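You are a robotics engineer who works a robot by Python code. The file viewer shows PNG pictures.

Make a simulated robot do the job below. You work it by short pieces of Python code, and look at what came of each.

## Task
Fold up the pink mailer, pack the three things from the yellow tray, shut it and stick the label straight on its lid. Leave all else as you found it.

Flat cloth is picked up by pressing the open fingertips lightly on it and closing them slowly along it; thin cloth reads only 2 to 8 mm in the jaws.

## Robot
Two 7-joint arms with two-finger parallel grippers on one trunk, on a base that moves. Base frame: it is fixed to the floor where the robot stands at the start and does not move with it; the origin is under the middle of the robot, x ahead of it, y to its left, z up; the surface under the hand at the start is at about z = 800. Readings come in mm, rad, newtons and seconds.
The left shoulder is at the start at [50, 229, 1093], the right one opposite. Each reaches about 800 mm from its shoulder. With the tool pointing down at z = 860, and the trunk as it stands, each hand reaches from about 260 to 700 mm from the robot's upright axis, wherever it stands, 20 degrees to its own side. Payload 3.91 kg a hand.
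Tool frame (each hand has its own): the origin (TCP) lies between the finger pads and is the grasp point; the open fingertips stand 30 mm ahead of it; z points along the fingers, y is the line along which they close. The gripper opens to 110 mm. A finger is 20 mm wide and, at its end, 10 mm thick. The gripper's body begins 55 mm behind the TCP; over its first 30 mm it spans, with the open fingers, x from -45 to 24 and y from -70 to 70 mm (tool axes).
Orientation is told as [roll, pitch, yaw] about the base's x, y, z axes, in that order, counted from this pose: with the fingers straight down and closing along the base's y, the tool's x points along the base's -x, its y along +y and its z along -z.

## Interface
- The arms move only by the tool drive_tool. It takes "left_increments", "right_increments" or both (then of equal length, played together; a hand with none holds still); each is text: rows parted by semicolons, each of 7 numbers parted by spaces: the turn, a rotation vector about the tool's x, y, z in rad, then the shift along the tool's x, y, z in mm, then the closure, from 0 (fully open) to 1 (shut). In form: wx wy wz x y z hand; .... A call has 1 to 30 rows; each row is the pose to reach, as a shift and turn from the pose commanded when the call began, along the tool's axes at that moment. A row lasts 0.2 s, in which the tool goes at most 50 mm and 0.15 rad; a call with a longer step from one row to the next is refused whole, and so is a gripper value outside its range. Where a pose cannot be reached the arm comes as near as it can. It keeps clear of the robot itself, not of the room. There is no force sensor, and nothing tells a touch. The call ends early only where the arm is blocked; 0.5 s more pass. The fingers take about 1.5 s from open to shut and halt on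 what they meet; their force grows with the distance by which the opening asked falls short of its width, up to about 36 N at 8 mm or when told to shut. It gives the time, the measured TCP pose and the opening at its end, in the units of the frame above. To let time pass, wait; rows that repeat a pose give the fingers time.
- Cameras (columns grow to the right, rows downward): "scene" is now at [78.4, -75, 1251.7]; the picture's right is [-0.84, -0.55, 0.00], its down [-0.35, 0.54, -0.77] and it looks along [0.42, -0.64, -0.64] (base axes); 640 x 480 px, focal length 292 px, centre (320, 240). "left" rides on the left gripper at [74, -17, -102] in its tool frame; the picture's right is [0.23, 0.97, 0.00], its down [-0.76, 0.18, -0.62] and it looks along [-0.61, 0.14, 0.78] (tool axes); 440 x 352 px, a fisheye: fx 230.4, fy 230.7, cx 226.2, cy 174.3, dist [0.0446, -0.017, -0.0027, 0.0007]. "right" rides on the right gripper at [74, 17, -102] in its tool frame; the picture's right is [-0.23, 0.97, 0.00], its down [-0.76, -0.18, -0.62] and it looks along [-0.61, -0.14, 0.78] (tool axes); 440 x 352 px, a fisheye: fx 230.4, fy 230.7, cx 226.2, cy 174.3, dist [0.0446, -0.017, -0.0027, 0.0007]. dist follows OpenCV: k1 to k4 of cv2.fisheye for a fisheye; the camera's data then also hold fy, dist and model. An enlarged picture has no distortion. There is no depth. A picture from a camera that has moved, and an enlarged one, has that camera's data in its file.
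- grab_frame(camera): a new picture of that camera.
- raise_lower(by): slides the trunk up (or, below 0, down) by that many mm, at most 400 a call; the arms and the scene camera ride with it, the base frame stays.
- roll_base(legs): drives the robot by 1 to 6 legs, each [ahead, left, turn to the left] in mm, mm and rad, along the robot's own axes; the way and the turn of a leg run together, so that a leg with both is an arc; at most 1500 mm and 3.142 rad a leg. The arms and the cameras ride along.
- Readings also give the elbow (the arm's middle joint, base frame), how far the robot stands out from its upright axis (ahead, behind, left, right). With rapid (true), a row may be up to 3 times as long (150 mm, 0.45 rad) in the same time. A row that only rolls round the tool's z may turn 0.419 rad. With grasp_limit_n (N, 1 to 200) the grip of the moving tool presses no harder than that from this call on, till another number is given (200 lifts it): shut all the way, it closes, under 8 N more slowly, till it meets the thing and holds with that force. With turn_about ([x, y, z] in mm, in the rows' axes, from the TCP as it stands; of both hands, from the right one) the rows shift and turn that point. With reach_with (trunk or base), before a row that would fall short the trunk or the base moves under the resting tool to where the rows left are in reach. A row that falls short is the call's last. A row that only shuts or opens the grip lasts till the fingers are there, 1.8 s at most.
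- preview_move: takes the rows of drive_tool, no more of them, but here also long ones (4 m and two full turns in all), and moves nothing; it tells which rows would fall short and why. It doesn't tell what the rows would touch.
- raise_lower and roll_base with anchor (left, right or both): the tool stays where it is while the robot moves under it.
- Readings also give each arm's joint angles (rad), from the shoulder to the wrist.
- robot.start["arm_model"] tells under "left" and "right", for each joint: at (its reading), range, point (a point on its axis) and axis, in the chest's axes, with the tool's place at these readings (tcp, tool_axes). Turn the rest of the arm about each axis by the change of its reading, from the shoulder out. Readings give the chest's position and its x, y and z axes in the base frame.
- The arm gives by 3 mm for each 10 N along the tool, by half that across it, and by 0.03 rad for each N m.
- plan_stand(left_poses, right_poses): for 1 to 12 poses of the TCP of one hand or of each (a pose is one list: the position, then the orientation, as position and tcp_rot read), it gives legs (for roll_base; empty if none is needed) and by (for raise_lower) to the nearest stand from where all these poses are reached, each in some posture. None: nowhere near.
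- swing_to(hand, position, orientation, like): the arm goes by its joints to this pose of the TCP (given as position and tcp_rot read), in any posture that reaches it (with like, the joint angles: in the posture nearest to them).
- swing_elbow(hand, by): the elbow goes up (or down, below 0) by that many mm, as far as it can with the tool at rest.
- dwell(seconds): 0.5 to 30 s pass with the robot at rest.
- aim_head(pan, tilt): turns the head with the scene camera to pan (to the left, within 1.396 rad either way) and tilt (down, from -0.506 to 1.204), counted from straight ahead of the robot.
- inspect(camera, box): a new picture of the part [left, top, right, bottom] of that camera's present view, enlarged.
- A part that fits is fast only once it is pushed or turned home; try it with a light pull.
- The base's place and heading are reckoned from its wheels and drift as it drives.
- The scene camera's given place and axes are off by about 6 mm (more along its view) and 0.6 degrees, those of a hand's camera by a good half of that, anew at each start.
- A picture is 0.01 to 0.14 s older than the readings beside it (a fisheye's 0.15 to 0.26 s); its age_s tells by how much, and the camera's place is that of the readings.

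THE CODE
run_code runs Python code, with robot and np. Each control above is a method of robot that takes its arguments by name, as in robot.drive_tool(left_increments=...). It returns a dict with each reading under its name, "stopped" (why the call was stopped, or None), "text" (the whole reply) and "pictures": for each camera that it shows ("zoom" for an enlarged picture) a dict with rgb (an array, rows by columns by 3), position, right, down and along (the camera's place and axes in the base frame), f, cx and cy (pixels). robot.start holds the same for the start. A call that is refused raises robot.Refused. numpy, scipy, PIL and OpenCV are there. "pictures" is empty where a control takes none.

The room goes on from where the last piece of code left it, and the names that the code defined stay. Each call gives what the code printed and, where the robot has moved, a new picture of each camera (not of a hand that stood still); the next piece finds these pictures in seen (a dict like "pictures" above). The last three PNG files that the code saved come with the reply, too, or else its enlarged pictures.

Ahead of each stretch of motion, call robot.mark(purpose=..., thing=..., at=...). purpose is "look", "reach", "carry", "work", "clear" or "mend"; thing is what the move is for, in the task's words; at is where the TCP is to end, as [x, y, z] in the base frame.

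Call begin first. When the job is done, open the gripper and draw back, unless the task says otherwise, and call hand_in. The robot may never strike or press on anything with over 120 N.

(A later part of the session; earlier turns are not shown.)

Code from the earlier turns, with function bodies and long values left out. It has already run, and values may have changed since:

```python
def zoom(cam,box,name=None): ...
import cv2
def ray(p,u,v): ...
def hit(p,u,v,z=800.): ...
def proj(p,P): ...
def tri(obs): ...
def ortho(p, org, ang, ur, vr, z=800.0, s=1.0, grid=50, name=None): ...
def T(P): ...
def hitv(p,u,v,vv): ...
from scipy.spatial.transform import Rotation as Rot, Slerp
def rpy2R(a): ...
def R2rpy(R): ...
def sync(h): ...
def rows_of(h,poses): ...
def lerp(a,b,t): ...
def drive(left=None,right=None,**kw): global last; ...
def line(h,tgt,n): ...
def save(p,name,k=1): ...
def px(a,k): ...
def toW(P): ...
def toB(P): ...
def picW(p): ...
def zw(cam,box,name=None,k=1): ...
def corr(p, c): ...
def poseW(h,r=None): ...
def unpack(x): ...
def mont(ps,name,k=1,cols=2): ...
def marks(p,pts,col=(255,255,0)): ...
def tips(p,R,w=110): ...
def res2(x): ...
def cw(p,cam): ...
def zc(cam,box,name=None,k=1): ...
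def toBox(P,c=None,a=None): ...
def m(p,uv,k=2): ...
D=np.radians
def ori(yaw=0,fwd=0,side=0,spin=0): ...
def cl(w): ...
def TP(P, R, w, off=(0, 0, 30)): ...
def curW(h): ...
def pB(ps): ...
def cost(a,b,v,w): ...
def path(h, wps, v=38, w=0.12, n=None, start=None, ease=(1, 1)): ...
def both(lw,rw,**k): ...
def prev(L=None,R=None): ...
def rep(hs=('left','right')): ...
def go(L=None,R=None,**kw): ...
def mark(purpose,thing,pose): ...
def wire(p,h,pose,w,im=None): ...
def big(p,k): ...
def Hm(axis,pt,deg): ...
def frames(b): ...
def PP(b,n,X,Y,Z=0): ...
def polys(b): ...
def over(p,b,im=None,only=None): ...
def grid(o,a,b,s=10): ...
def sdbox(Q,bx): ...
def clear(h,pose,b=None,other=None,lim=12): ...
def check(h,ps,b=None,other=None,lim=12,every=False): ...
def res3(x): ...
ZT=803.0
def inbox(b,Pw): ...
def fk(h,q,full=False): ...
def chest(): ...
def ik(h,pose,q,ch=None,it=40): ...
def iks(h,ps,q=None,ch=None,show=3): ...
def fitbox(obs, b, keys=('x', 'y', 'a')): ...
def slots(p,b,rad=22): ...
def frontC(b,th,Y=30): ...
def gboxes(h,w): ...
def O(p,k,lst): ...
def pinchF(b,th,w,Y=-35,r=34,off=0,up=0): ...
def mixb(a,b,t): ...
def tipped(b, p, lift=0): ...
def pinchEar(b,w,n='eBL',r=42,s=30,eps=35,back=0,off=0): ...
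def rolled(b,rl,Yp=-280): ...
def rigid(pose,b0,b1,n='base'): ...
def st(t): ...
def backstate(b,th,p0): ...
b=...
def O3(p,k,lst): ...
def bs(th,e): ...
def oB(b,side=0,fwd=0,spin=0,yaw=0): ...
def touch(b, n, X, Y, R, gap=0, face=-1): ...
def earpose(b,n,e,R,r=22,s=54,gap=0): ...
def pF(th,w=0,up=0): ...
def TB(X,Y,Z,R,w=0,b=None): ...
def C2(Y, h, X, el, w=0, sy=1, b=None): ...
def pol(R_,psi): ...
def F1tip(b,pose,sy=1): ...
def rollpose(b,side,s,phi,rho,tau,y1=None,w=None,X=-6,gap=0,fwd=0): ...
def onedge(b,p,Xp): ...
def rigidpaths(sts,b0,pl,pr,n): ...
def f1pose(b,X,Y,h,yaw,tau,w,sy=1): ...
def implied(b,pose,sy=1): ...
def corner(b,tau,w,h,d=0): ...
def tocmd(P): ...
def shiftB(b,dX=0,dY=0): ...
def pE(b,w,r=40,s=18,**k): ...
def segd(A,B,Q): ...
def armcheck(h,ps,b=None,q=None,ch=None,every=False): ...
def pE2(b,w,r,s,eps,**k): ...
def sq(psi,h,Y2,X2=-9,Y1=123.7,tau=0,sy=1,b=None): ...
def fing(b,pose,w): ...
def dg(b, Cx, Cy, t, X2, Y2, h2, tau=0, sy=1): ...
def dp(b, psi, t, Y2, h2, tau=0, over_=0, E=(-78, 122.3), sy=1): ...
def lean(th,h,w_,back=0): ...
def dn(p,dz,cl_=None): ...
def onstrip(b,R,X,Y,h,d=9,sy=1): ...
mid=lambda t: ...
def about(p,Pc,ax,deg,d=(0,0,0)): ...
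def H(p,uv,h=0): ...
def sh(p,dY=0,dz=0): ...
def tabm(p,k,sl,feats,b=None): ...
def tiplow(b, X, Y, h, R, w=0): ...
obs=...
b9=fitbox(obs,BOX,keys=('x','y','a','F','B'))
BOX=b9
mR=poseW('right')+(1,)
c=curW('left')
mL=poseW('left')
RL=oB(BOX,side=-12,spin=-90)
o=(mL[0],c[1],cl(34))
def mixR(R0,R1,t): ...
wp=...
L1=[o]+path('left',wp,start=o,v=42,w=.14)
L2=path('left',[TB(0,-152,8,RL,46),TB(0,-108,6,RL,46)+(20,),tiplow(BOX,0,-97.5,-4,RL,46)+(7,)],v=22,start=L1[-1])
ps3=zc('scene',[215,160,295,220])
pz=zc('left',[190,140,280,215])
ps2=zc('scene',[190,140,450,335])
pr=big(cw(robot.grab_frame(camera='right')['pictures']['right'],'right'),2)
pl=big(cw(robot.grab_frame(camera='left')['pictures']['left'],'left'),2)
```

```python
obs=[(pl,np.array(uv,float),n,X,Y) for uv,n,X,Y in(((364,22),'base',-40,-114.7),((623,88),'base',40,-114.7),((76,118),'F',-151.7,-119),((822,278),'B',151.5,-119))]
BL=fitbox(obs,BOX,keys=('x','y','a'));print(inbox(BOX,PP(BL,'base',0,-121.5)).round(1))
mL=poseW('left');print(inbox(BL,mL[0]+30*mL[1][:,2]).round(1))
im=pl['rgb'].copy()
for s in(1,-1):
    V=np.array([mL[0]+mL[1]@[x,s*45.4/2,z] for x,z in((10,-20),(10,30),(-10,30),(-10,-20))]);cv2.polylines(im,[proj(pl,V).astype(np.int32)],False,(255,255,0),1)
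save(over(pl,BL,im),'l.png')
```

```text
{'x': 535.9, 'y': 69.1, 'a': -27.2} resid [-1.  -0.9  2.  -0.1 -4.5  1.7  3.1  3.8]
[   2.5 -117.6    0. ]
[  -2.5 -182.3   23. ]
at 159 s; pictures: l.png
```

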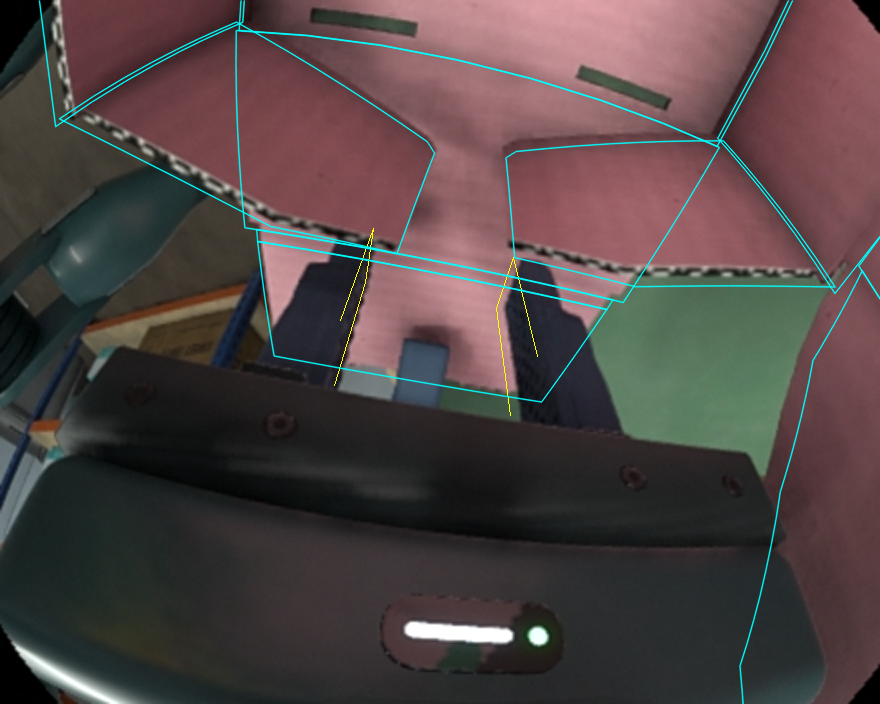

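```python
BL=shiftB(BOX,1.3,2.0)
L2=path('left',[TB(0,-152,9,RL,46,BL),TB(0,-108,7,RL,46,BL)+(20,),tiplow(BL,0,-97.5,-4,RL,46)+(7,)],v=22)
mark('work','pink mailer (hold the right ears in)',L2[-1]);r=go(L2,None)
C=lambda Y,h,X,el,w=0:C2(Y,h,X,el,w,sy=-1,b=BOX)
wp=[tiplow(BOX,-14,-256,16,oB(BOX,side=46))+(22,),C(252,30,-72,34),C(254,6,-106,27),C(260,-22,-96,22)+(20,),C(262,-22,-57,22)+(18,)]
R4=path('right',wp,v=32)
check('right',R4,dict(BOX,eFR=134,eBR=134),L2[-1],every=True);iks('right',R4,show=0);prev(None,R4)
pl=big(cw(robot.grab_frame(camera='left')['pictures']['left'],'left'),2);save(over(pl,dict(BL,eFR=134,eBR=134)),'l.png')
pr=big(cw(robot.grab_frame(camera='right')['pictures']['right'],'right'),2);save(over(pr,dict(BOX,eFR=134,eBR=134)),'r.png')
```

```text
left tcp [488.6 -23.8 833.4] tip [485.8 -29.4 804.1] err [ 0.2 -2.7  3.2] rot err [-0.003 -0.002  0.001] w 45.4 q [1.309, 0.19, -1.436, 1.283, 1.477, -1.457, -0.988] elbow [ 351.  270. 1023.]
clock 160.7 chest [  -2.9   -2.6 1099.9]
0 [ 418. -150.  814.] {'tip-/table': 5.3, 'tip+/rR': 11.6, 'tip-/rR': 4.4}
1 [ 402. -147.  824.] {}
2 [ 375. -137.  824.] {}
3 [ 347. -124.  823.] {}
4 [ 323. -113.  806.] {}
5 [ 322. -113.  786.] {}
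6 [ 326. -119.  772.] {}
7 [ 335. -127.  772.] {'fin+/rR': 8.8}
8 [ 351. -135.  772.] {'fin+/rR': 8.1}
9 [ 361. -140.  772.] {'fin+/rR': 8.0}
right 10 rows; nearest: {'tip-/table': (5.3, 0), 'tip+/rR': (11.6, 0), 'tip-/rR': (4.4, 0), 'fin+/rR': (8.0, 9)}
right min margin (np.float64(0.16), 'j4', 4) worst err 0.0
preview 10 rows: every row is in reach
at 161 s; pictures: scene, left, l.png, r.png
```

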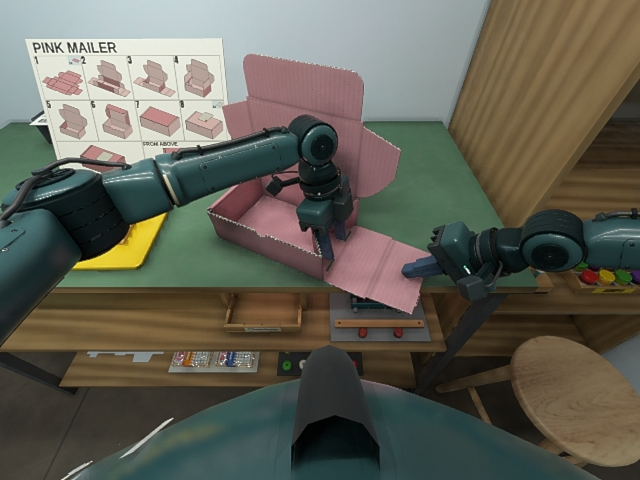

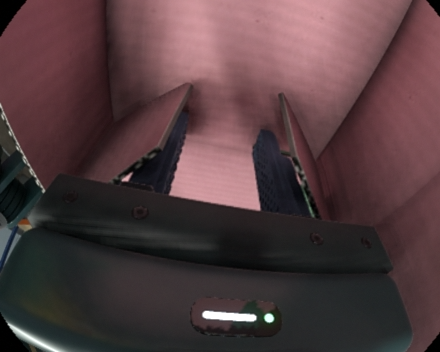

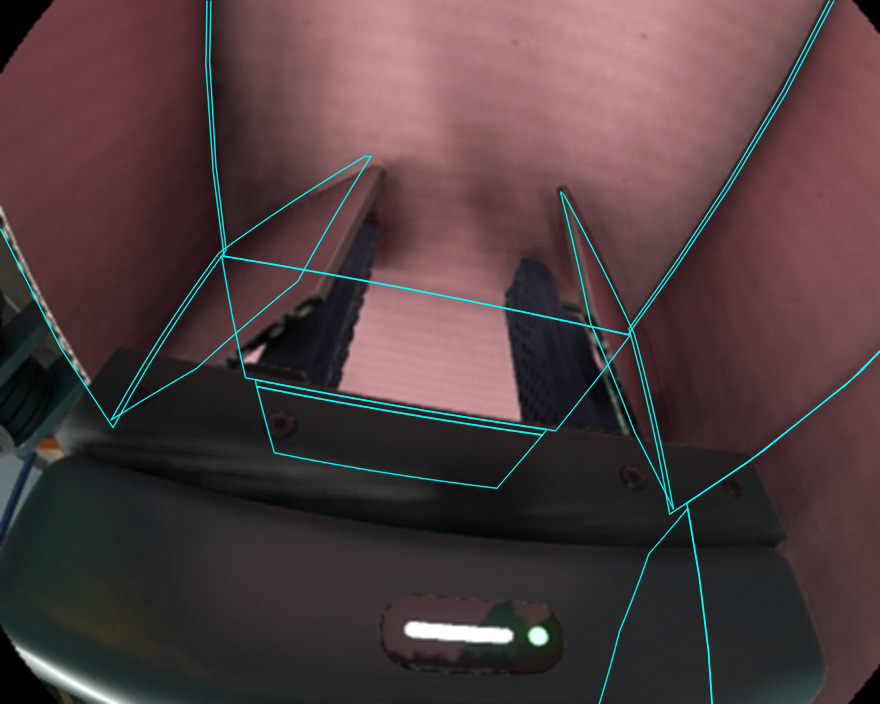

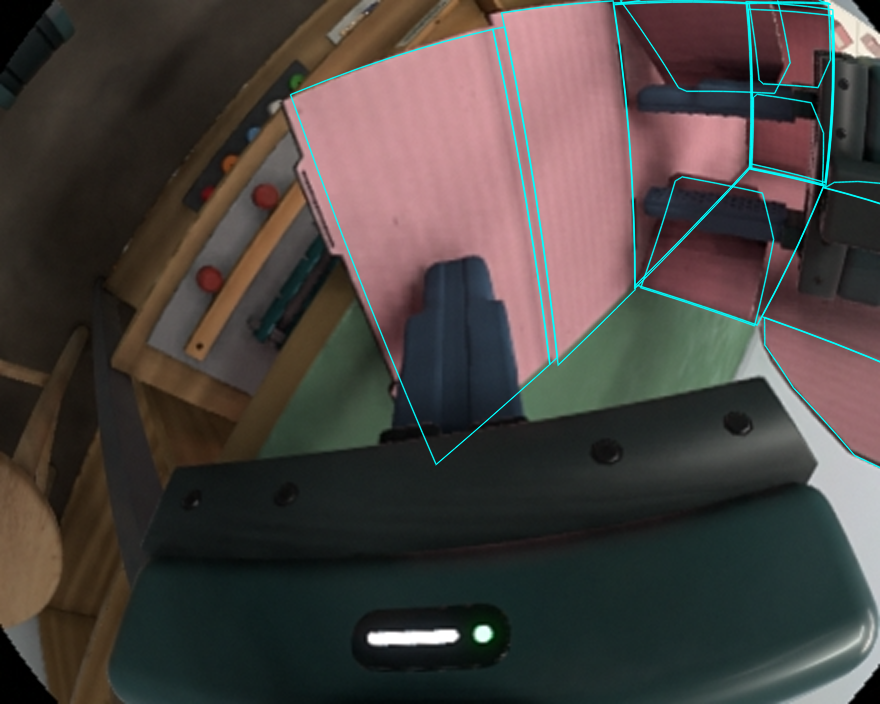

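```python
mL=poseW('left')+(cl(46),)
A=[C(*pol(141,0),-57,22)+(10,),C(*pol(138,14),-54,22),C(*pol(128,30),-44,26),C(*pol(112,47),-32,34),C(*pol(96,63),-20,42),C(*pol(86,77),-12,48)]
SA=[(0,0),(12,4),(27,8),(45,10),(62,10),(78,8)]
for (s,ph),l in zip(SA,A): print(s,ph,clear('right',l[:3],dict(BOX,sR=s,rR=ph,eFR=130,eBR=130),mL,lim=10))
RA=path('right',A,v=22,w=0.1,start=R4[-1]);iks('right',R4+RA,show=0);armcheck('right',R4+RA);print(len(RA))
mark('reach','pink mailer (right side wall)',R4[-1]);r=go(None,R4)
ps2=zc('scene',[220,170,480,365]);save(over(big(ps2,1.6),dict(BOX,eFR=130,eBR=130)),'s.png')
```

```text
0 0 {'tip+/rR': -4.2, 'fin+/rR': 7.3, 'tip-/rR': 4.2, 'fin-/rR': 8.4}
12 4 {'tip+/rR': -2.9, 'fin+/rR': 3.5, 'tip-/rR': 7.1, 'fin-/rR': 8.0}
27 8 {'tip+/rR': -0.5, 'fin+/rR': -1.2, 'tip-/rR': 9.4}
45 10 {'tip+/rR': 0.8, 'fin+/rR': 4.7, 'tip-/rR': 9.6}
62 10 {'tip+/tR': 9.4, 'tip+/rR': 0.4, 'fin+/rR': 6.9, 'tip-/rR': 8.1}
78 8 {'tip+/sR': 5.9, 'tip-/sR': 8.2, 'tip+/tR': 1.0, 'tip-/tR': 8.1, 'tip+/rR': 1.0, 'tip-/rR': 9.1, 'tip+/hand': 20.8, 'fin+/hand': 19.1}
right min margin (np.float64(0.16), 'j3', 17) worst err 0.0
right arm nearest {}
12
right tcp [ 347.4 -165.7  782.4] tip [ 360.1 -141.   771.2] err [-0.5 -0.9 -0.4] rot err [-0.    -0.003  0.005] w 0.1 q [0.559, 1.292, -1.384, 2.093, 0.124, 0.176, 2.271] elbow [ 106. -525. 1011.]
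clock 163.3 chest [  -1.7   -2.  1096.9]
at 163 s; pictures: scene, right, s.png
```

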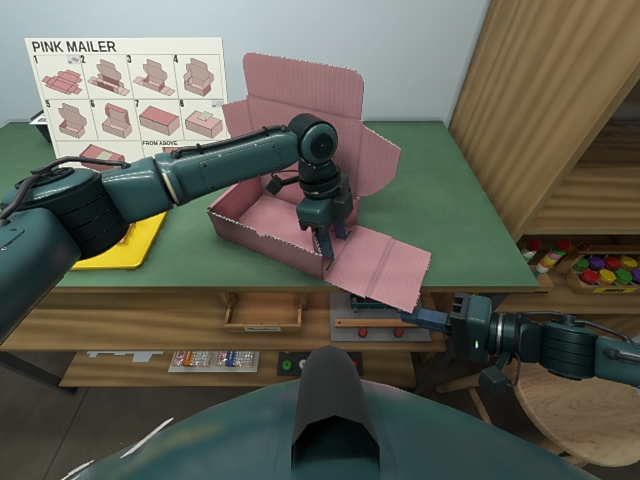

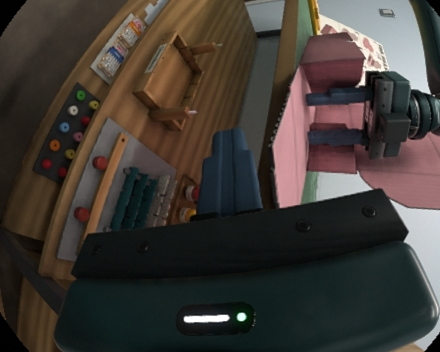

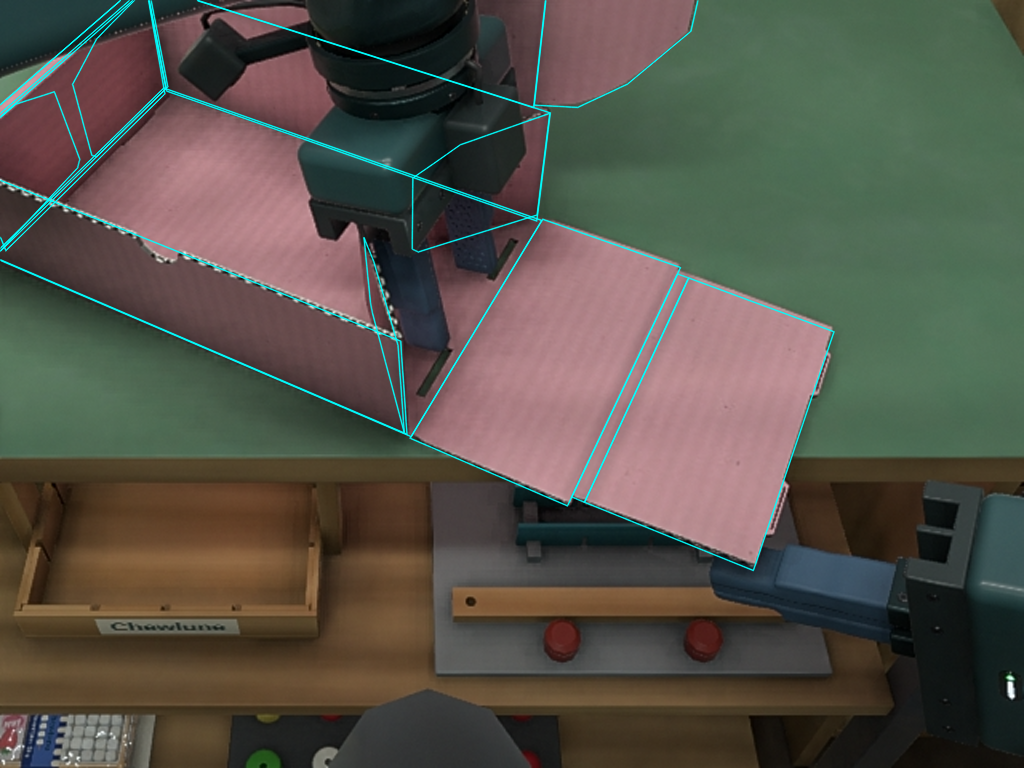

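```python
mark('work','pink mailer (raise the right side wall)',RA[-1]);r=go(None,RA);rep(['left'])
bb=dict(BOX,eFR=130,eBR=130,sR=78,rR=8)
ps2=zc('scene',[220,130,480,325]);save(over(big(ps2,1.8),bb),'s.png')
pr=big(cw(robot.grab_frame(camera='right')['pictures']['right'],'right'),2);save(over(pr,bb),'r.png')
```

```text
right tcp [446.  -75.2 899. ] tip [455.3 -57.3 876.8] err [ 0.6 -0.4 -0.3] rot err [ 0.004 -0.003  0.001] w 0.1 q [2.19, 0.55, -2.555, 2.072, 1.354, -0.087, 2.091] elbow [ 275. -383. 1242.]
clock 166.9 chest [  -2.5   -2.  1097.3]
left tcp [488.9 -21.6 834.5] tip [486.1 -27.2 805.2] err [ 0.5 -0.5  4.3] rot err [-0.003 -0.003  0.004] w 45.4 q [1.314, 0.19, -1.438, 1.281, 1.478, -1.459, -0.988] elbow [ 348.  265. 1020.]
clock 166.9 chest [  -2.5   -2.  1097.3]
at 167 s; pictures: scene, right, s.png, r.png
```

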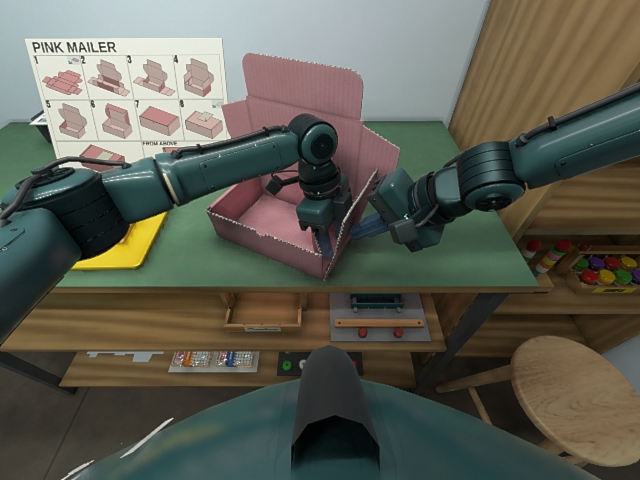

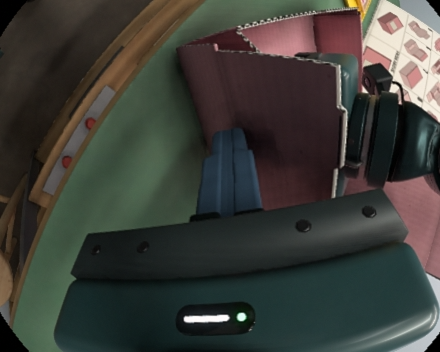

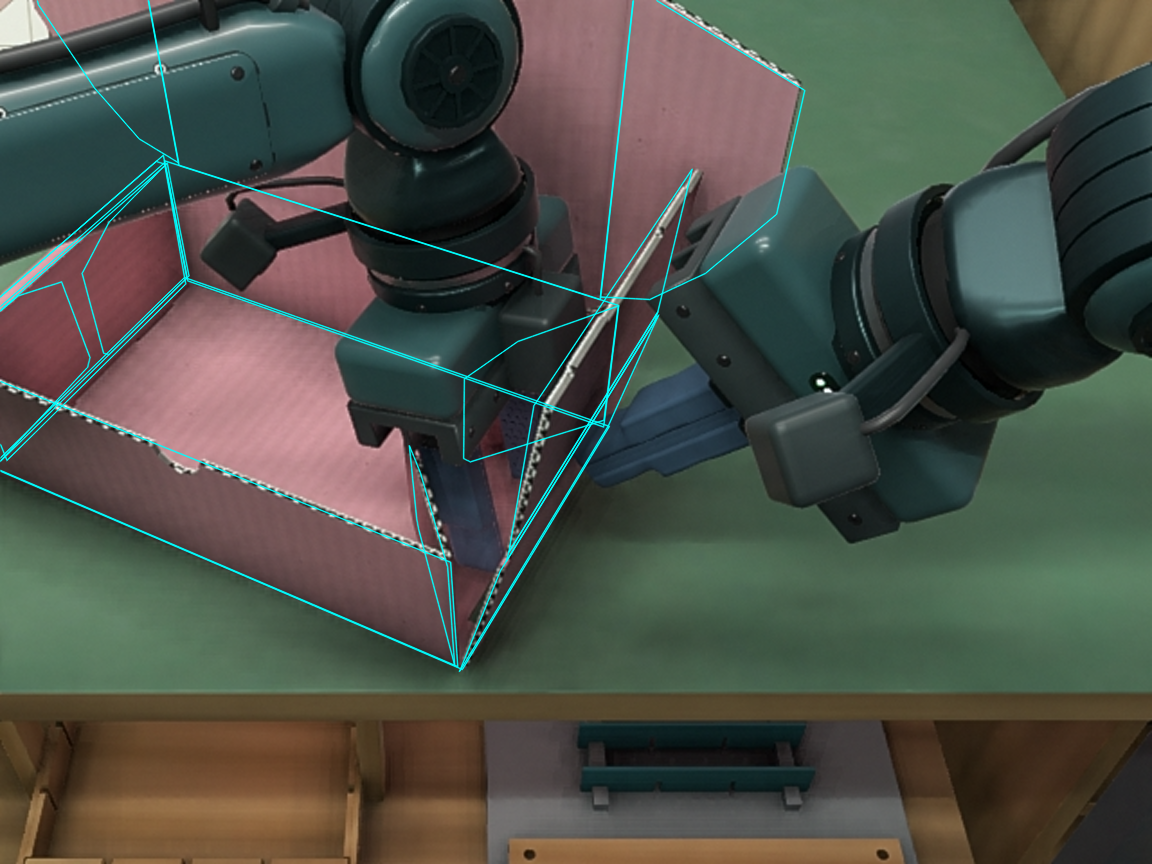

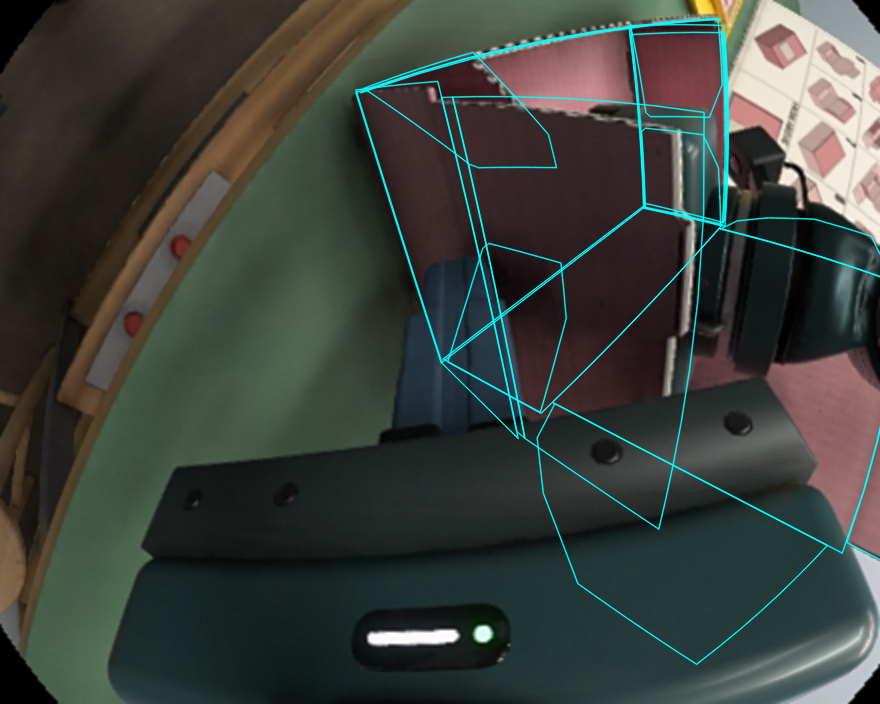

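```python
c=curW('left');mL=poseW('left');Mb=frames(BL)['base'][:3,:3]
sF=1 if inbox(BL,c[0]+c[1]@[0,23,30])[0]<0 else -1;print('front finger is tool y',sF)
def fpt(pose,s,w): return pose[0]+pose[1]@[9,s*(w/2+3),30]   # a finger's pinning corner
F0=fpt(c,sF,46);print('front corner',inbox(BL,F0).round(1),'back',inbox(BL,fpt(c,-sF,46)).round(1))
def stepP(P,s,yaw,w,lean=12,tilt=0,h=-4):
    # finger s pins at P; yaw: turn of the jaws from X; lean: about the jaws' line; tilt: about the box's X
    R=Rot.from_rotvec(Mb[:,0]*D(-tilt)).as_matrix()@ori(yaw=BL['a']+yaw,side=-lean,spin=-90)
    V=np.array([[x,s*(w/2+dy),z] for x in(-9,9) for dy,z in((0,30),(6,30),(10,26))])@R.T
    p=P-R@[9,s*(w/2+3),30];p[2]=ZT+h-V[:,2].min();return (p,R,cl(w))
EP=np.array([(r_,s_) for r_ in np.linspace(6,56,14) for s_ in np.linspace(20,72,27)]+[(r_,s_) for r_ in(60,64,68) for s_ in np.linspace(20,72-(r_-56.5)*1.9,16)])
def earsim(ps,e0,b):
    out=[];e=dict(e0)
    def pen(p,n,a):
        sx=1 if n[1]=='B' else -1;M=frames(dict(b,**{n:a}))[n];Q=np.c_[sx*(77+EP[:,0]),-(119+EP[:,1]),-1.2+0*EP[:,0],np.ones(len(EP))]@M.T
        Q=(Q[:,:3]-p[0])@p[1];G=gboxes('left',110*(1-p[2]));return min(sdbox(Q,G[k]).min() for k in('tip+','tip-','fin+','fin-'))-1.4
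    for p in ps:
        for n in e:
            while pen(p,n,e[n])<0 and e[n]<170: e[n]+=.5
            while e[n]>80 and pen(p,n,e[n]-.5)>=0: e[n]-=.5
        out.append((e['eFR'],e['eBR']))
    return out
S1=[stepP(F0,sF,y,w_) for y,w_ in((3,32),(12,18),(28,16),(44,28),(54,46),(60,64))]
B1=fpt(S1[-1],-sF,64);print('inner pin',inbox(BL,B1).round(1))
S2=[stepP(B1,-sF,y,w_,l,t) for y,w_,l,t in((70,56,10,3),(80,42,8,9),(88,27,5,18),(90,12,2,29),(90,0,0,40))]
fine=path('left',S1+S2,v=3,w=.02)
E=earsim(fine,dict(eFR=130,eBR=130),BL);print(E[::4],'max',np.max(E,0))
mR=poseW('right')+(1,)
for p in S1+S2: print(inbox(BL,p[0]+30*p[1][:,2]).round(0),{k:v for k,v in clear('left',p,dict(BL,sR=67,rR=8,eFR=80,eBR=80),lim=12).items() if not k.startswith('tip') and 'base' not in k and 'table' not in k})
iks('left',S1+S2,show=0)
```

```text
front finger is tool y -1
front corner [-26.  -97.5  -4. ] back [ 26.  -97.5  -4. ]
inner pin [  9.  -36.9  -4. ]
[(133.0, 134.0), (133.0, 126.0), (133.5, 117.5), (132.5, 113.5), (132.5, 113.0), (132.5, 113.0), (132.0, 113.5), (131.5, 116.5), (130.5, 120.5), (129.5, 124.5), (129.5, 126.0), (129.5, 80.0), (129.5, 80.0), (129.5, 80.0), (126.0, 80.0), (123.0, 80.0), (122.0, 80.0), (117.0, 80.0), (80.0, 80.0), (80.0, 80.0), (80.0, 80.0), (80.0, 80.0), (80.0, 80.0), (80.0, 80.0), (80.0, 80.0), (80.0, 80.0)] max [133.5 134. ]
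[  -7. -105.   -2.] {'rail/F': 10.9}
[ -12. -104.   -2.] {'rail/F': 2.5}
[ -12. -100.   -2.] {'rail/F': 2.5, 'fin-/eFR': 11.7, 'rail/eFR': 10.2}
[ -8. -92.  -2.] {'rail/F': 2.6, 'rail/eFR': 7.9}
[ -4. -82.  -2.] {'rail/F': 9.1, 'rail/eFR': 8.5}
[ -1. -72.  -2.] {'rail/eFR': 11.2}
[  7. -69.  -1.] {}
[ 14. -62.   2.] {}
[ 17. -53.   3.] {}
[ 18. -45.   2.] {}
[ 18. -39.  -0.] {}
left min margin (np.float64(0.48), 'j6', 10) worst err 0.0
at 167 s; pictures: none, as the robot has not moved
```

```python
import time
print(BOX)
print(rep('LR') if False else '')
names=[k for k,v in globals().items() if callable(v) and not k.startswith('_')]
print(names)
import inspect as _insp
```

```text
{'x': 532.5, 'y': 66.5, 'a': -27.5, 'F': 85.2, 'B': 90.1, 'lid': 0, 'flap': 0, 'eFL': 91, 'eFR': 66, 'eBL': 90, 'eBR': 67, 'sL': 90, 'sR': 0, 'rL': 180, 'rR': 0, 'wL': 0, 'wR': 0, 'pitch': 0, 'roll': 0, 'dz': 0}

['zoom', 'ray', 'hit', 'proj', 'tri', 'ortho', 'T', 'hitv', 'Rot', 'Slerp', 'rpy2R', 'R2rpy', 'sync', 'rows_of', 'lerp', 'drive', 'line', 'save', 'px', 'toW', 'toB', 'picW', 'zw', 'least_squares', 'corr', 'poseW', 'unpack', 'mont', 'marks', 'tips', 'H', 'res2', 'cw', 'zc', 'toBox', 'm', 'PchipInterpolator', 'D', 'ori', 'cl', 'TP', 'curW', 'pB', 'cost', 'path', 'both', 'prev', 'rep', 'go', 'mark', 'gboxes', 'wire', 'big', 'Hm', 'frames', 'PP', 'polys', 'over', 'grid', 'sdbox', 'clear', 'check', 'res3', 'inbox', 'frontC', 'fk', 'chest', 'ik', 'iks', 'C', 'fitbox', 'slots', 'O', 'pinchF', 'mixb', 'tipped', 'pinchEar', 'backstate', 'rolled', 'rigid', 'st', 'O3', 'bs', 'oB', 'touch', 'earpose', 'pF', 'TB', 'C2', 'pol', 'rollpose', 'F1tip', 'onedge', 'rigidpaths', 'f1pose', 'implied', 'corner', 'tocmd', 'shiftB', 'pE', 'segd', 'armcheck', 'pE2', 'sq', 'fing', 'dg', 'dp', 'lean', 'dn', 'onstrip',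 'mid', 'about', 'sh', 'tabm', 'tiplow', 'mixR', 'fpt', 'stepP', 'earsim']
at 167 s; pictures: none, as the robot has not moved
```

```python
for cam in ['scene','left','right']:
    r=robot.grab_frame(camera=cam)
    p=cw(r['pictures'][cam],cam)
    globals()['P_'+cam]=p
    save(p,f'/tmp/{cam}.png',2)
print(len(S1),len(S2))
def showp(p,b=None):
    b=b or BL
    return np.round(inbox(b,p[0]),1) if True else None
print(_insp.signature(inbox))
print(S1[0],S1[-1],S2[0],S2[-1])
print(curW('left'),curW('right'))
print(BL)
```

```text
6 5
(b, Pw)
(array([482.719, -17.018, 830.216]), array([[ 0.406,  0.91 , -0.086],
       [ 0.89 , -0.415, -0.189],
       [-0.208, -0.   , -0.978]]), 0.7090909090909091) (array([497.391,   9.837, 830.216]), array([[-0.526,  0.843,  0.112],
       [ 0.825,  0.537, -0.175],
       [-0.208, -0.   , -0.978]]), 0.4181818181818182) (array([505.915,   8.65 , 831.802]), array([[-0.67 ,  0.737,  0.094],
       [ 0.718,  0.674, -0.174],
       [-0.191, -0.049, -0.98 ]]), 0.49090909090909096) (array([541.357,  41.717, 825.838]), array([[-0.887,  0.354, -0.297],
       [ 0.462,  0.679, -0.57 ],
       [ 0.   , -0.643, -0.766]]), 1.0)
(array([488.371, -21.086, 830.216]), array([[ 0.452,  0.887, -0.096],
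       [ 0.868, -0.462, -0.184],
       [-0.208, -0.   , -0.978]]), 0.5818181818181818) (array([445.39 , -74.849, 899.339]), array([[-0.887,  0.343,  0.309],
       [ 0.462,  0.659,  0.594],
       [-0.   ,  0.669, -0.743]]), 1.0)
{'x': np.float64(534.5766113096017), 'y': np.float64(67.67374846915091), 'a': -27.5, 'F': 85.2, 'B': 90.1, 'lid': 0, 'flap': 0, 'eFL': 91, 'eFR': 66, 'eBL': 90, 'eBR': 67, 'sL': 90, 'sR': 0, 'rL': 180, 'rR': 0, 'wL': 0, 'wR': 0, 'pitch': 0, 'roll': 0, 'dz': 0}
at 167 s; pictures: scene.png, left.png, right.png
```

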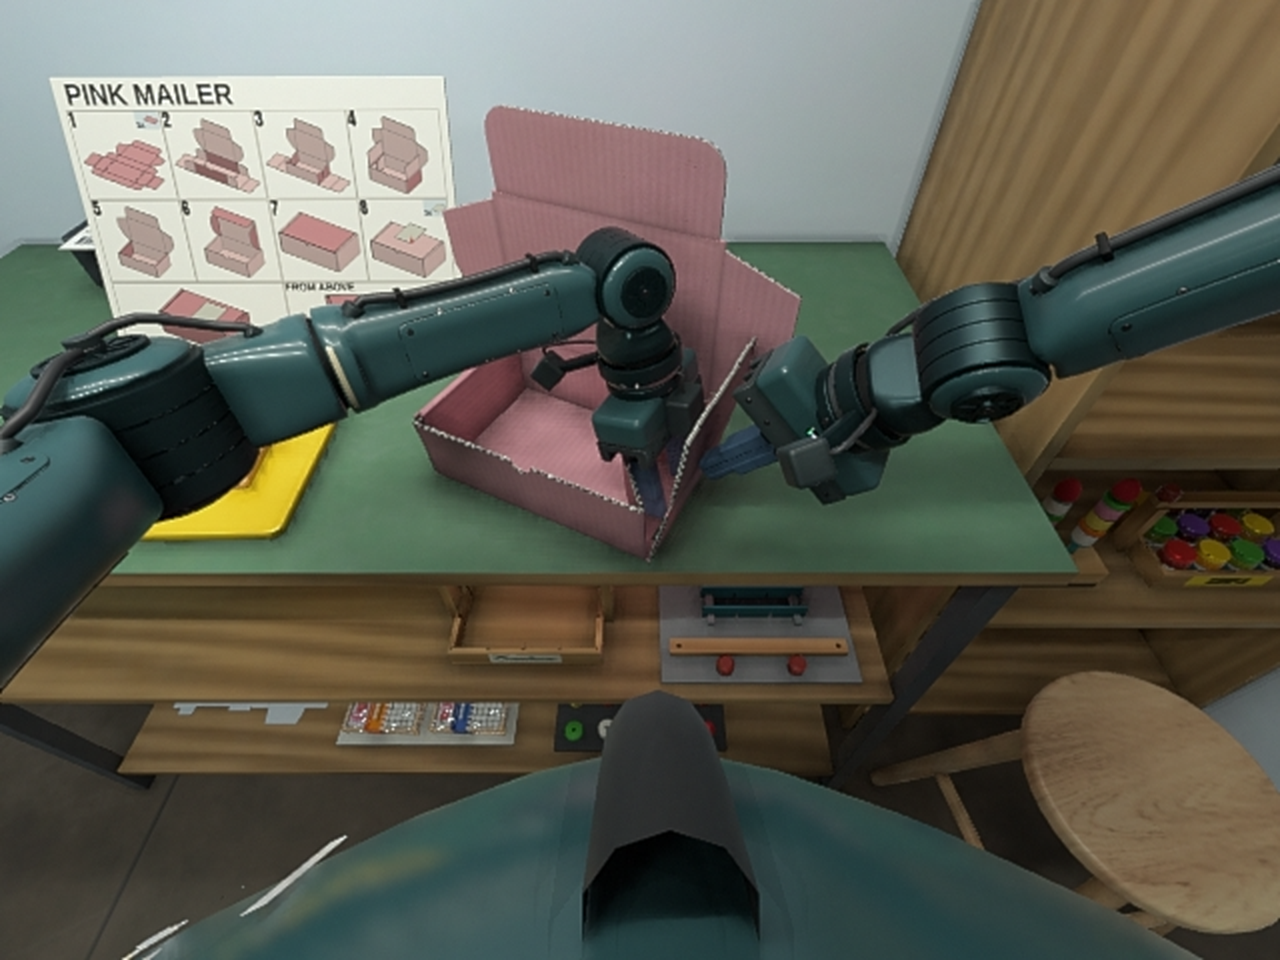

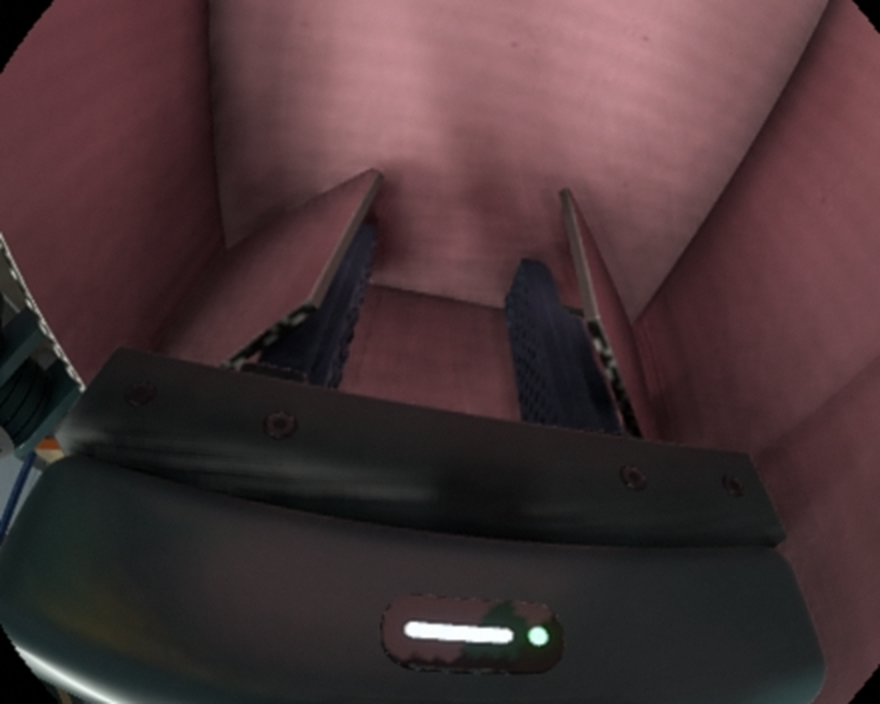

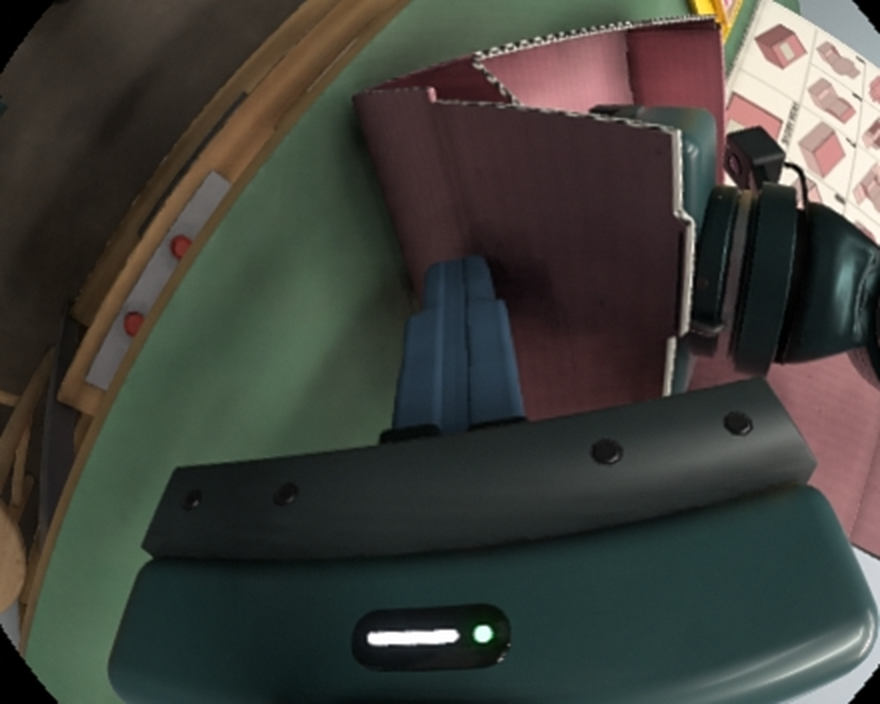

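```python
C=lambda Y,h,X,el,w=0:C2(Y,h,X,el,w,sy=-1,b=BOX)
for s in S1+S2:
    w=110*(1-s[2])
    print(np.round(inbox(BL,s[0]),1),round(w),[np.round(x,1) for x in fing(BL,s,w)] )
b=dict(BL,sR=67,rR=8,eFR=130,eBR=130)
pl=path('left',S1+S2,v=12,w=0.10)
print(len(pl))
print(check('left',pl,b,lim=8))
pr=[C(*pol(90,66),-12,44)]
print(check('left',pl,b,other=pr[0],lim=8))
```

```text
F1 [array([  8.9, -94.7,  -4.2]), array([   9.9, -114.2,   -0. ]), array([  8.6, -88.5,  25.1]), array([   9.6, -108. ,   29.3])]
F2 [array([-23.1, -96.4,  -4.2]), array([ -22. , -115.9,   -0. ]), array([-23.4, -90.1,  25.1]), array([ -22.4, -109.7,   29.3])]
Traceback (most recent call last):
  File "code152", line 4, in <module>
    print(np.round(inbox(BL,s[0]),1),round(w),[np.round(x,1) for x in fing(BL,s,w)] )
                                                                      ~~~~^^^^^^^^
TypeError: 'NoneType' object is not iterable
at 167 s; pictures: none, as the robot has not moved
```

```python
for s in S1+S2:
    w=110*(1-s[2])
    print('TCP',np.round(inbox(BL,s[0]),1),round(w)); fing(BL,s,w)
b=dict(BL,sR=67,rR=8,eFR=130,eBR=130)
pl=path('left',S1+S2,v=12,w=0.10)
print(len(pl))
print(check('left',pl,b,lim=8))
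pr=[C(*pol(90,66),-12,44)]
print(check('left',pl,b,other=pr[0],lim=8))
```

```text
TCP [ -6.9 -99.1  27.2] 32
F1 [array([  8.9, -94.7,  -4.2]), array([   9.9, -114.2,   -0. ]), array([  8.6, -88.5,  25.1]), array([   9.6, -108. ,   29.3])]
F2 [array([-23.1, -96.4,  -4.2]), array([ -22. , -115.9,   -0. ]), array([-23.4, -90.1,  25.1]), array([ -22.4, -109.7,   29.3])]
TCP [-13.7 -97.5  27.2] 18
F1 [array([ -5.7, -92.2,  -4.2]), array([  -1.6, -111.3,   -0. ]), array([ -7. , -86.1,  25.1]), array([  -2.9, -105.2,   29.3])]
F2 [array([-23.3, -95.9,  -4.2]), array([ -19.2, -115.1,   -0. ]), array([-24.6, -89.8,  25.1]), array([ -20.5, -109. ,   29.3])]
TCP [-15.1 -94.6  27.2] 16
F1 [array([ -9.7, -87.7,  -4.2]), array([  -0.5, -105. ,   -0. ]), array([-12.6, -82.2,  25.1]), array([ -3.4, -99.5,  29.3])]
F2 [array([-23.8, -95.2,  -4.2]), array([ -14.6, -112.5,   -0. ]), array([-26.7, -89.7,  25.1]), array([ -17.6, -107. ,   29.3])]
TCP [-12.  -87.5  27.2] 28
F1 [array([ -4.4, -75.3,  -4.2]), array([  9.2, -89.3,  -0. ]), array([ -8.7, -70.8,  25.1]), array([  4.9, -84.8,  29.3])]
F2 [array([-24.5, -94.7,  -4.2]), array([ -10.9, -108.8,   -0. ]), array([-28.9, -90.2,  25.1]), array([ -15.3, -104.3,   29.3])]
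TCP [ -8.6 -78.   27.2] 46
F1 [array([  2. , -57.3,  -4.2]), array([ 17.8, -68.8,  -0. ]), array([ -3. , -53.6,  25.1]), array([ 12.8, -65.1,  29.3])]
F2 [array([-25. , -94.5,  -4.2]), array([  -9.2, -106. ,   -0. ]), array([-30.1, -90.8,  25.1]), array([ -14.2, -102.3,   29.3])]
TCP [ -6.3 -68.5  27.2] 64
F1 [array([  6.7, -39. ,  -4.2]), array([ 23.6, -48.8,  -0. ]), array([  1.3, -35.9,  25.1]), array([ 18.2, -45.7,  29.3])]
F2 [array([-25.3, -94.4,  -4.2]), array([  -8.4, -104.2,   -0. ]), array([-30.7, -91.3,  25.1]), array([ -13.8, -101.1,   29.3])]
TCP [  1.8 -65.6  28.8] 56
F1 [array([  7. , -39.4,  -3.9]), array([ 25.6, -45.9,  -0.1]), array([  2.2, -36. ,  25.5]), array([ 20.7, -42.6,  29.3])]
F2 [array([-12.1, -91.9,  -1.1]), array([  6.4, -98.5,   2.7]), array([-17. , -88.6,  28.3]), array([  1.5, -95.1,  32.1])]
TCP [  9.5 -56.2  30.9] 42
F1 [array([  7.5, -39.6,  -3.2]), array([ 27. , -42.6,   0. ]), array([  3.4, -34.3,  26. ]), array([ 22.9, -37.2,  29.3])]
F2 [array([  0.2, -80.5,   3.2]), array([ 19.7, -83.5,   6.5]), array([ -3.9, -75.1,  32.5]), array([ 15.6, -78.1,  35.7])]
TCP [ 14.8 -43.3  31.3] 27
F1 [array([  7.9, -39.7,  -2.2]), array([ 27.8, -39.8,  -0.4]), array([  5.3, -30.4,  26.2]), array([ 25.2, -30.5,  28. ])]
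F2 [array([  7. , -65.4,   6.1]), array([ 26.9, -65.5,   8. ]), array([  4.3, -56.1,  34.5]), array([ 24.3, -56.2,  36.4])]
TCP [ 16.9 -30.1  28.3] 12
F1 [array([  8. , -39.5,  -1.1]), array([ 28. , -39.2,  -0.5]), array([  7. , -25. ,  25.1]), array([ 26.9, -24.6,  25.7])]
F2 [array([  8. , -50. ,   4.7]), array([ 28. , -49.7,   5.3]), array([  7. , -35.5,  30.9]), array([ 26.9, -35.1,  31.5])]
TCP [ 18.  -19.9  22.8] 0
F1 [array([  8. , -39.2,  -0.1]), array([ 28. , -39.2,  -0.1]), array([  8. , -19.9,  22.8]), array([ 28. , -19.9,  22.8])]
F2 [array([  8. , -39.2,  -0.1]), array([ 28. , -39.2,  -0.1]), array([  8. , -19.9,  22.8]), array([ 28. , -19.9,  22.8])]
23
left 23 rows; nearest: {'tip+/table': (-3.2, 22), 'tip-/table': (-2.1, 7), 'tip+/base': (-3.7, 22), 'tip-/base': (-2.8, 10), 'fin-/eFR': (-0.8, 2), 'fin+/eBR': (1.1, 0), 'tip+/sR': (6.5, 0), 'tip-/sR': (4.2, 4), 'rail/F': (2.4, 3), 'rail/eFR': (4.5, 11), 'tip+/eBR': (2.7, 9), 'tip-/eBR': (-3.6, 17), 'fin-/eBR': (-1.9, 17)}
None
left 23 rows; nearest: {'tip+/table': (-3.2, 22), 'tip-/table': (-2.1, 7), 'tip+/base': (-3.7, 22), 'tip-/base': (-2.8, 10), 'fin-/eFR': (-0.8, 2), 'fin+/eBR': (1.1, 0), 'tip+/sR': (6.5, 0), 'tip-/sR': (4.2, 4), 'rail/F': (2.4, 3), 'rail/eFR': (4.5, 11), 'tip+/eBR': (2.7, 9), 'tip-/eBR': (-3.6, 17), 'fin-/eBR': (-1.9, 17)}
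None
at 167 s; pictures: none, as the robot has not moved
```

```python
pl=path('left',S1,v=12,w=0.11)
pr=path('right',[C(*pol(90,67),-12,45)],v=6,n=4)
pr=pr+[pr[-1]]*(len(pl)-len(pr))
print(len(pl),prev(pl,pr))
mark('work','pink mailer: right side wall',pl[-1])
r=go(pl,pr,grasp_limit_n=200)
```

```text
preview 12 rows: every row is in reach
12 True
left tcp [497.9   6.8 835.3] tip [501.2   1.3 806. ] err [ 0.5 -3.   5.1] rot err [-0.007 -0.002 -0.007] w 64.1 q [1.276, 0.326, -1.414, 1.503, 1.26, -1.396, 0.14] elbow [ 337.  306. 1012.]
right tcp [438.4 -90.4 897.6] tip [448.3 -71.6 876.5] err [ 0.7 -0.9  0.5] rot err [ 0.002 -0.004 -0.   ] w 0.1 q [2.098, 0.733, -2.454, 2.114, 1.328, -0.175, 1.97] elbow [ 266. -429. 1204.]
clock 169.7 chest [  -2.3   -2.  1097.7]
at 170 s; pictures: scene, right, left
```

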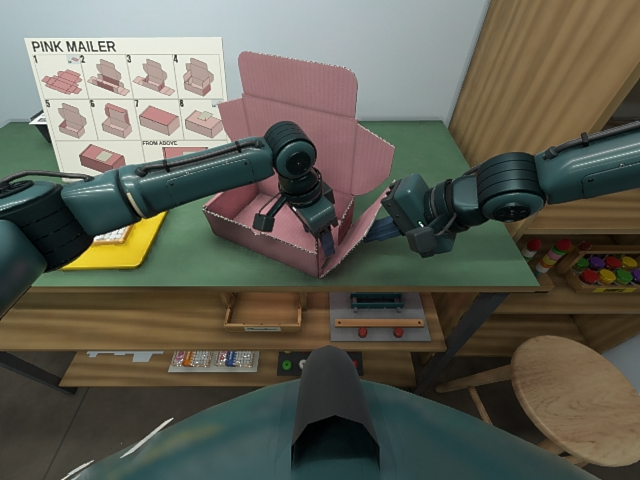

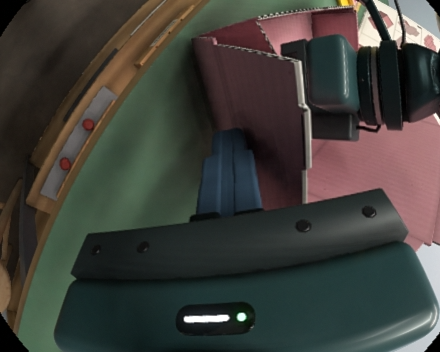

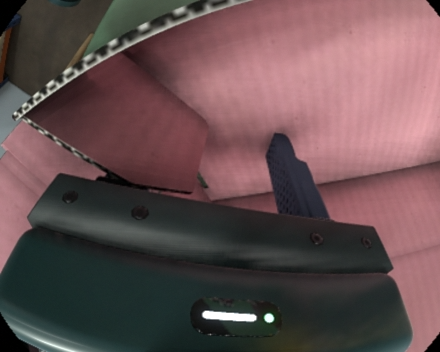

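```python
b=dict(BOX,sR=67,rR=8,eFR=130,eBR=90)
p=zc('scene',[180,120,420,300],'/tmp/a.png',1)
im=over(p,b)
print(type(im))
try:
    im.save('/tmp/b.png')
except Exception as e:
    print(e)
pL=cw(seen['left'],'left'); save(pL,'/tmp/c.png',2)
```

```text
<class 'numpy.ndarray'>
'numpy.ndarray' object has no attribute 'save'
at 170 s; pictures: a.png, c.png
```

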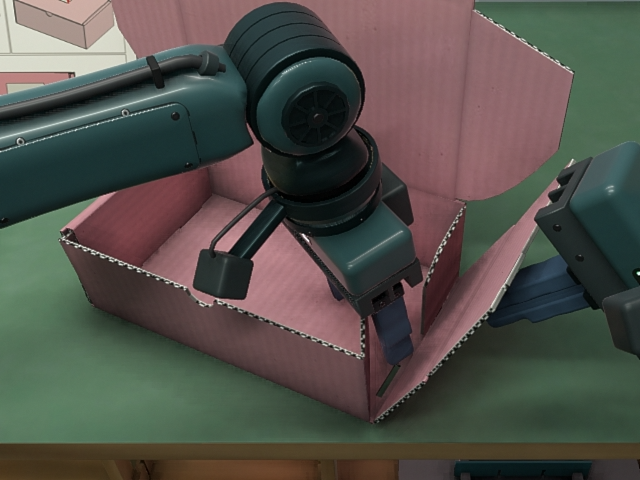

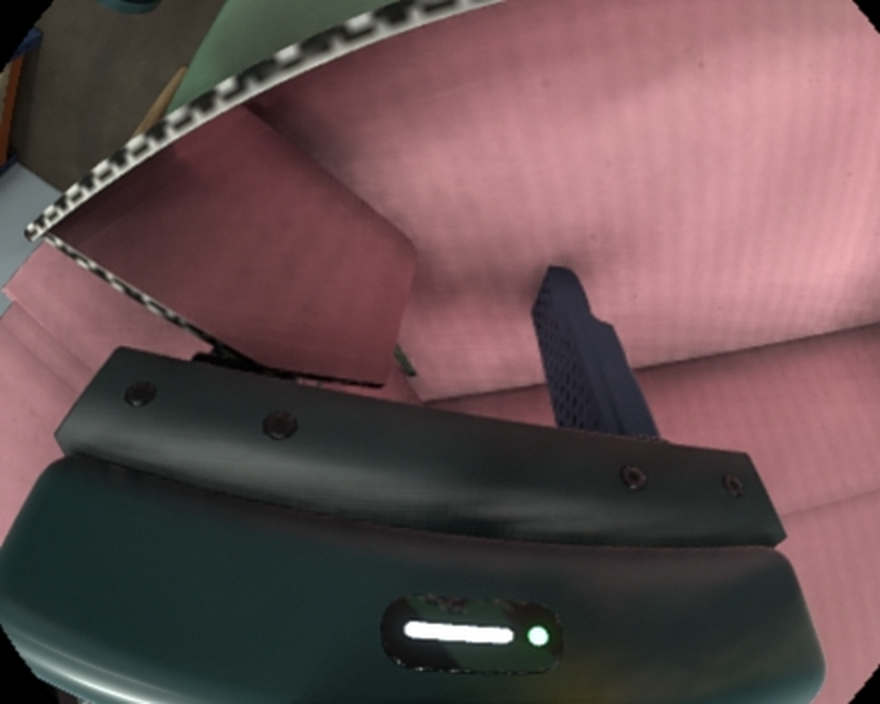

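```python
from PIL import Image
def sv(im,name,k=1):
    I=Image.fromarray(np.asarray(im).astype(np.uint8))
    if k!=1: I=I.resize((int(I.width*k),int(I.height*k)),Image.LANCZOS)
    I.save(name)
sv(over(p,b),'/tmp/b.png',2)
sv(over(pL,dict(BL,sR=67,rR=8,eFR=130,eBR=90)),'/tmp/c.png',2)
```

```text
at 170 s; pictures: b.png, c.png
```

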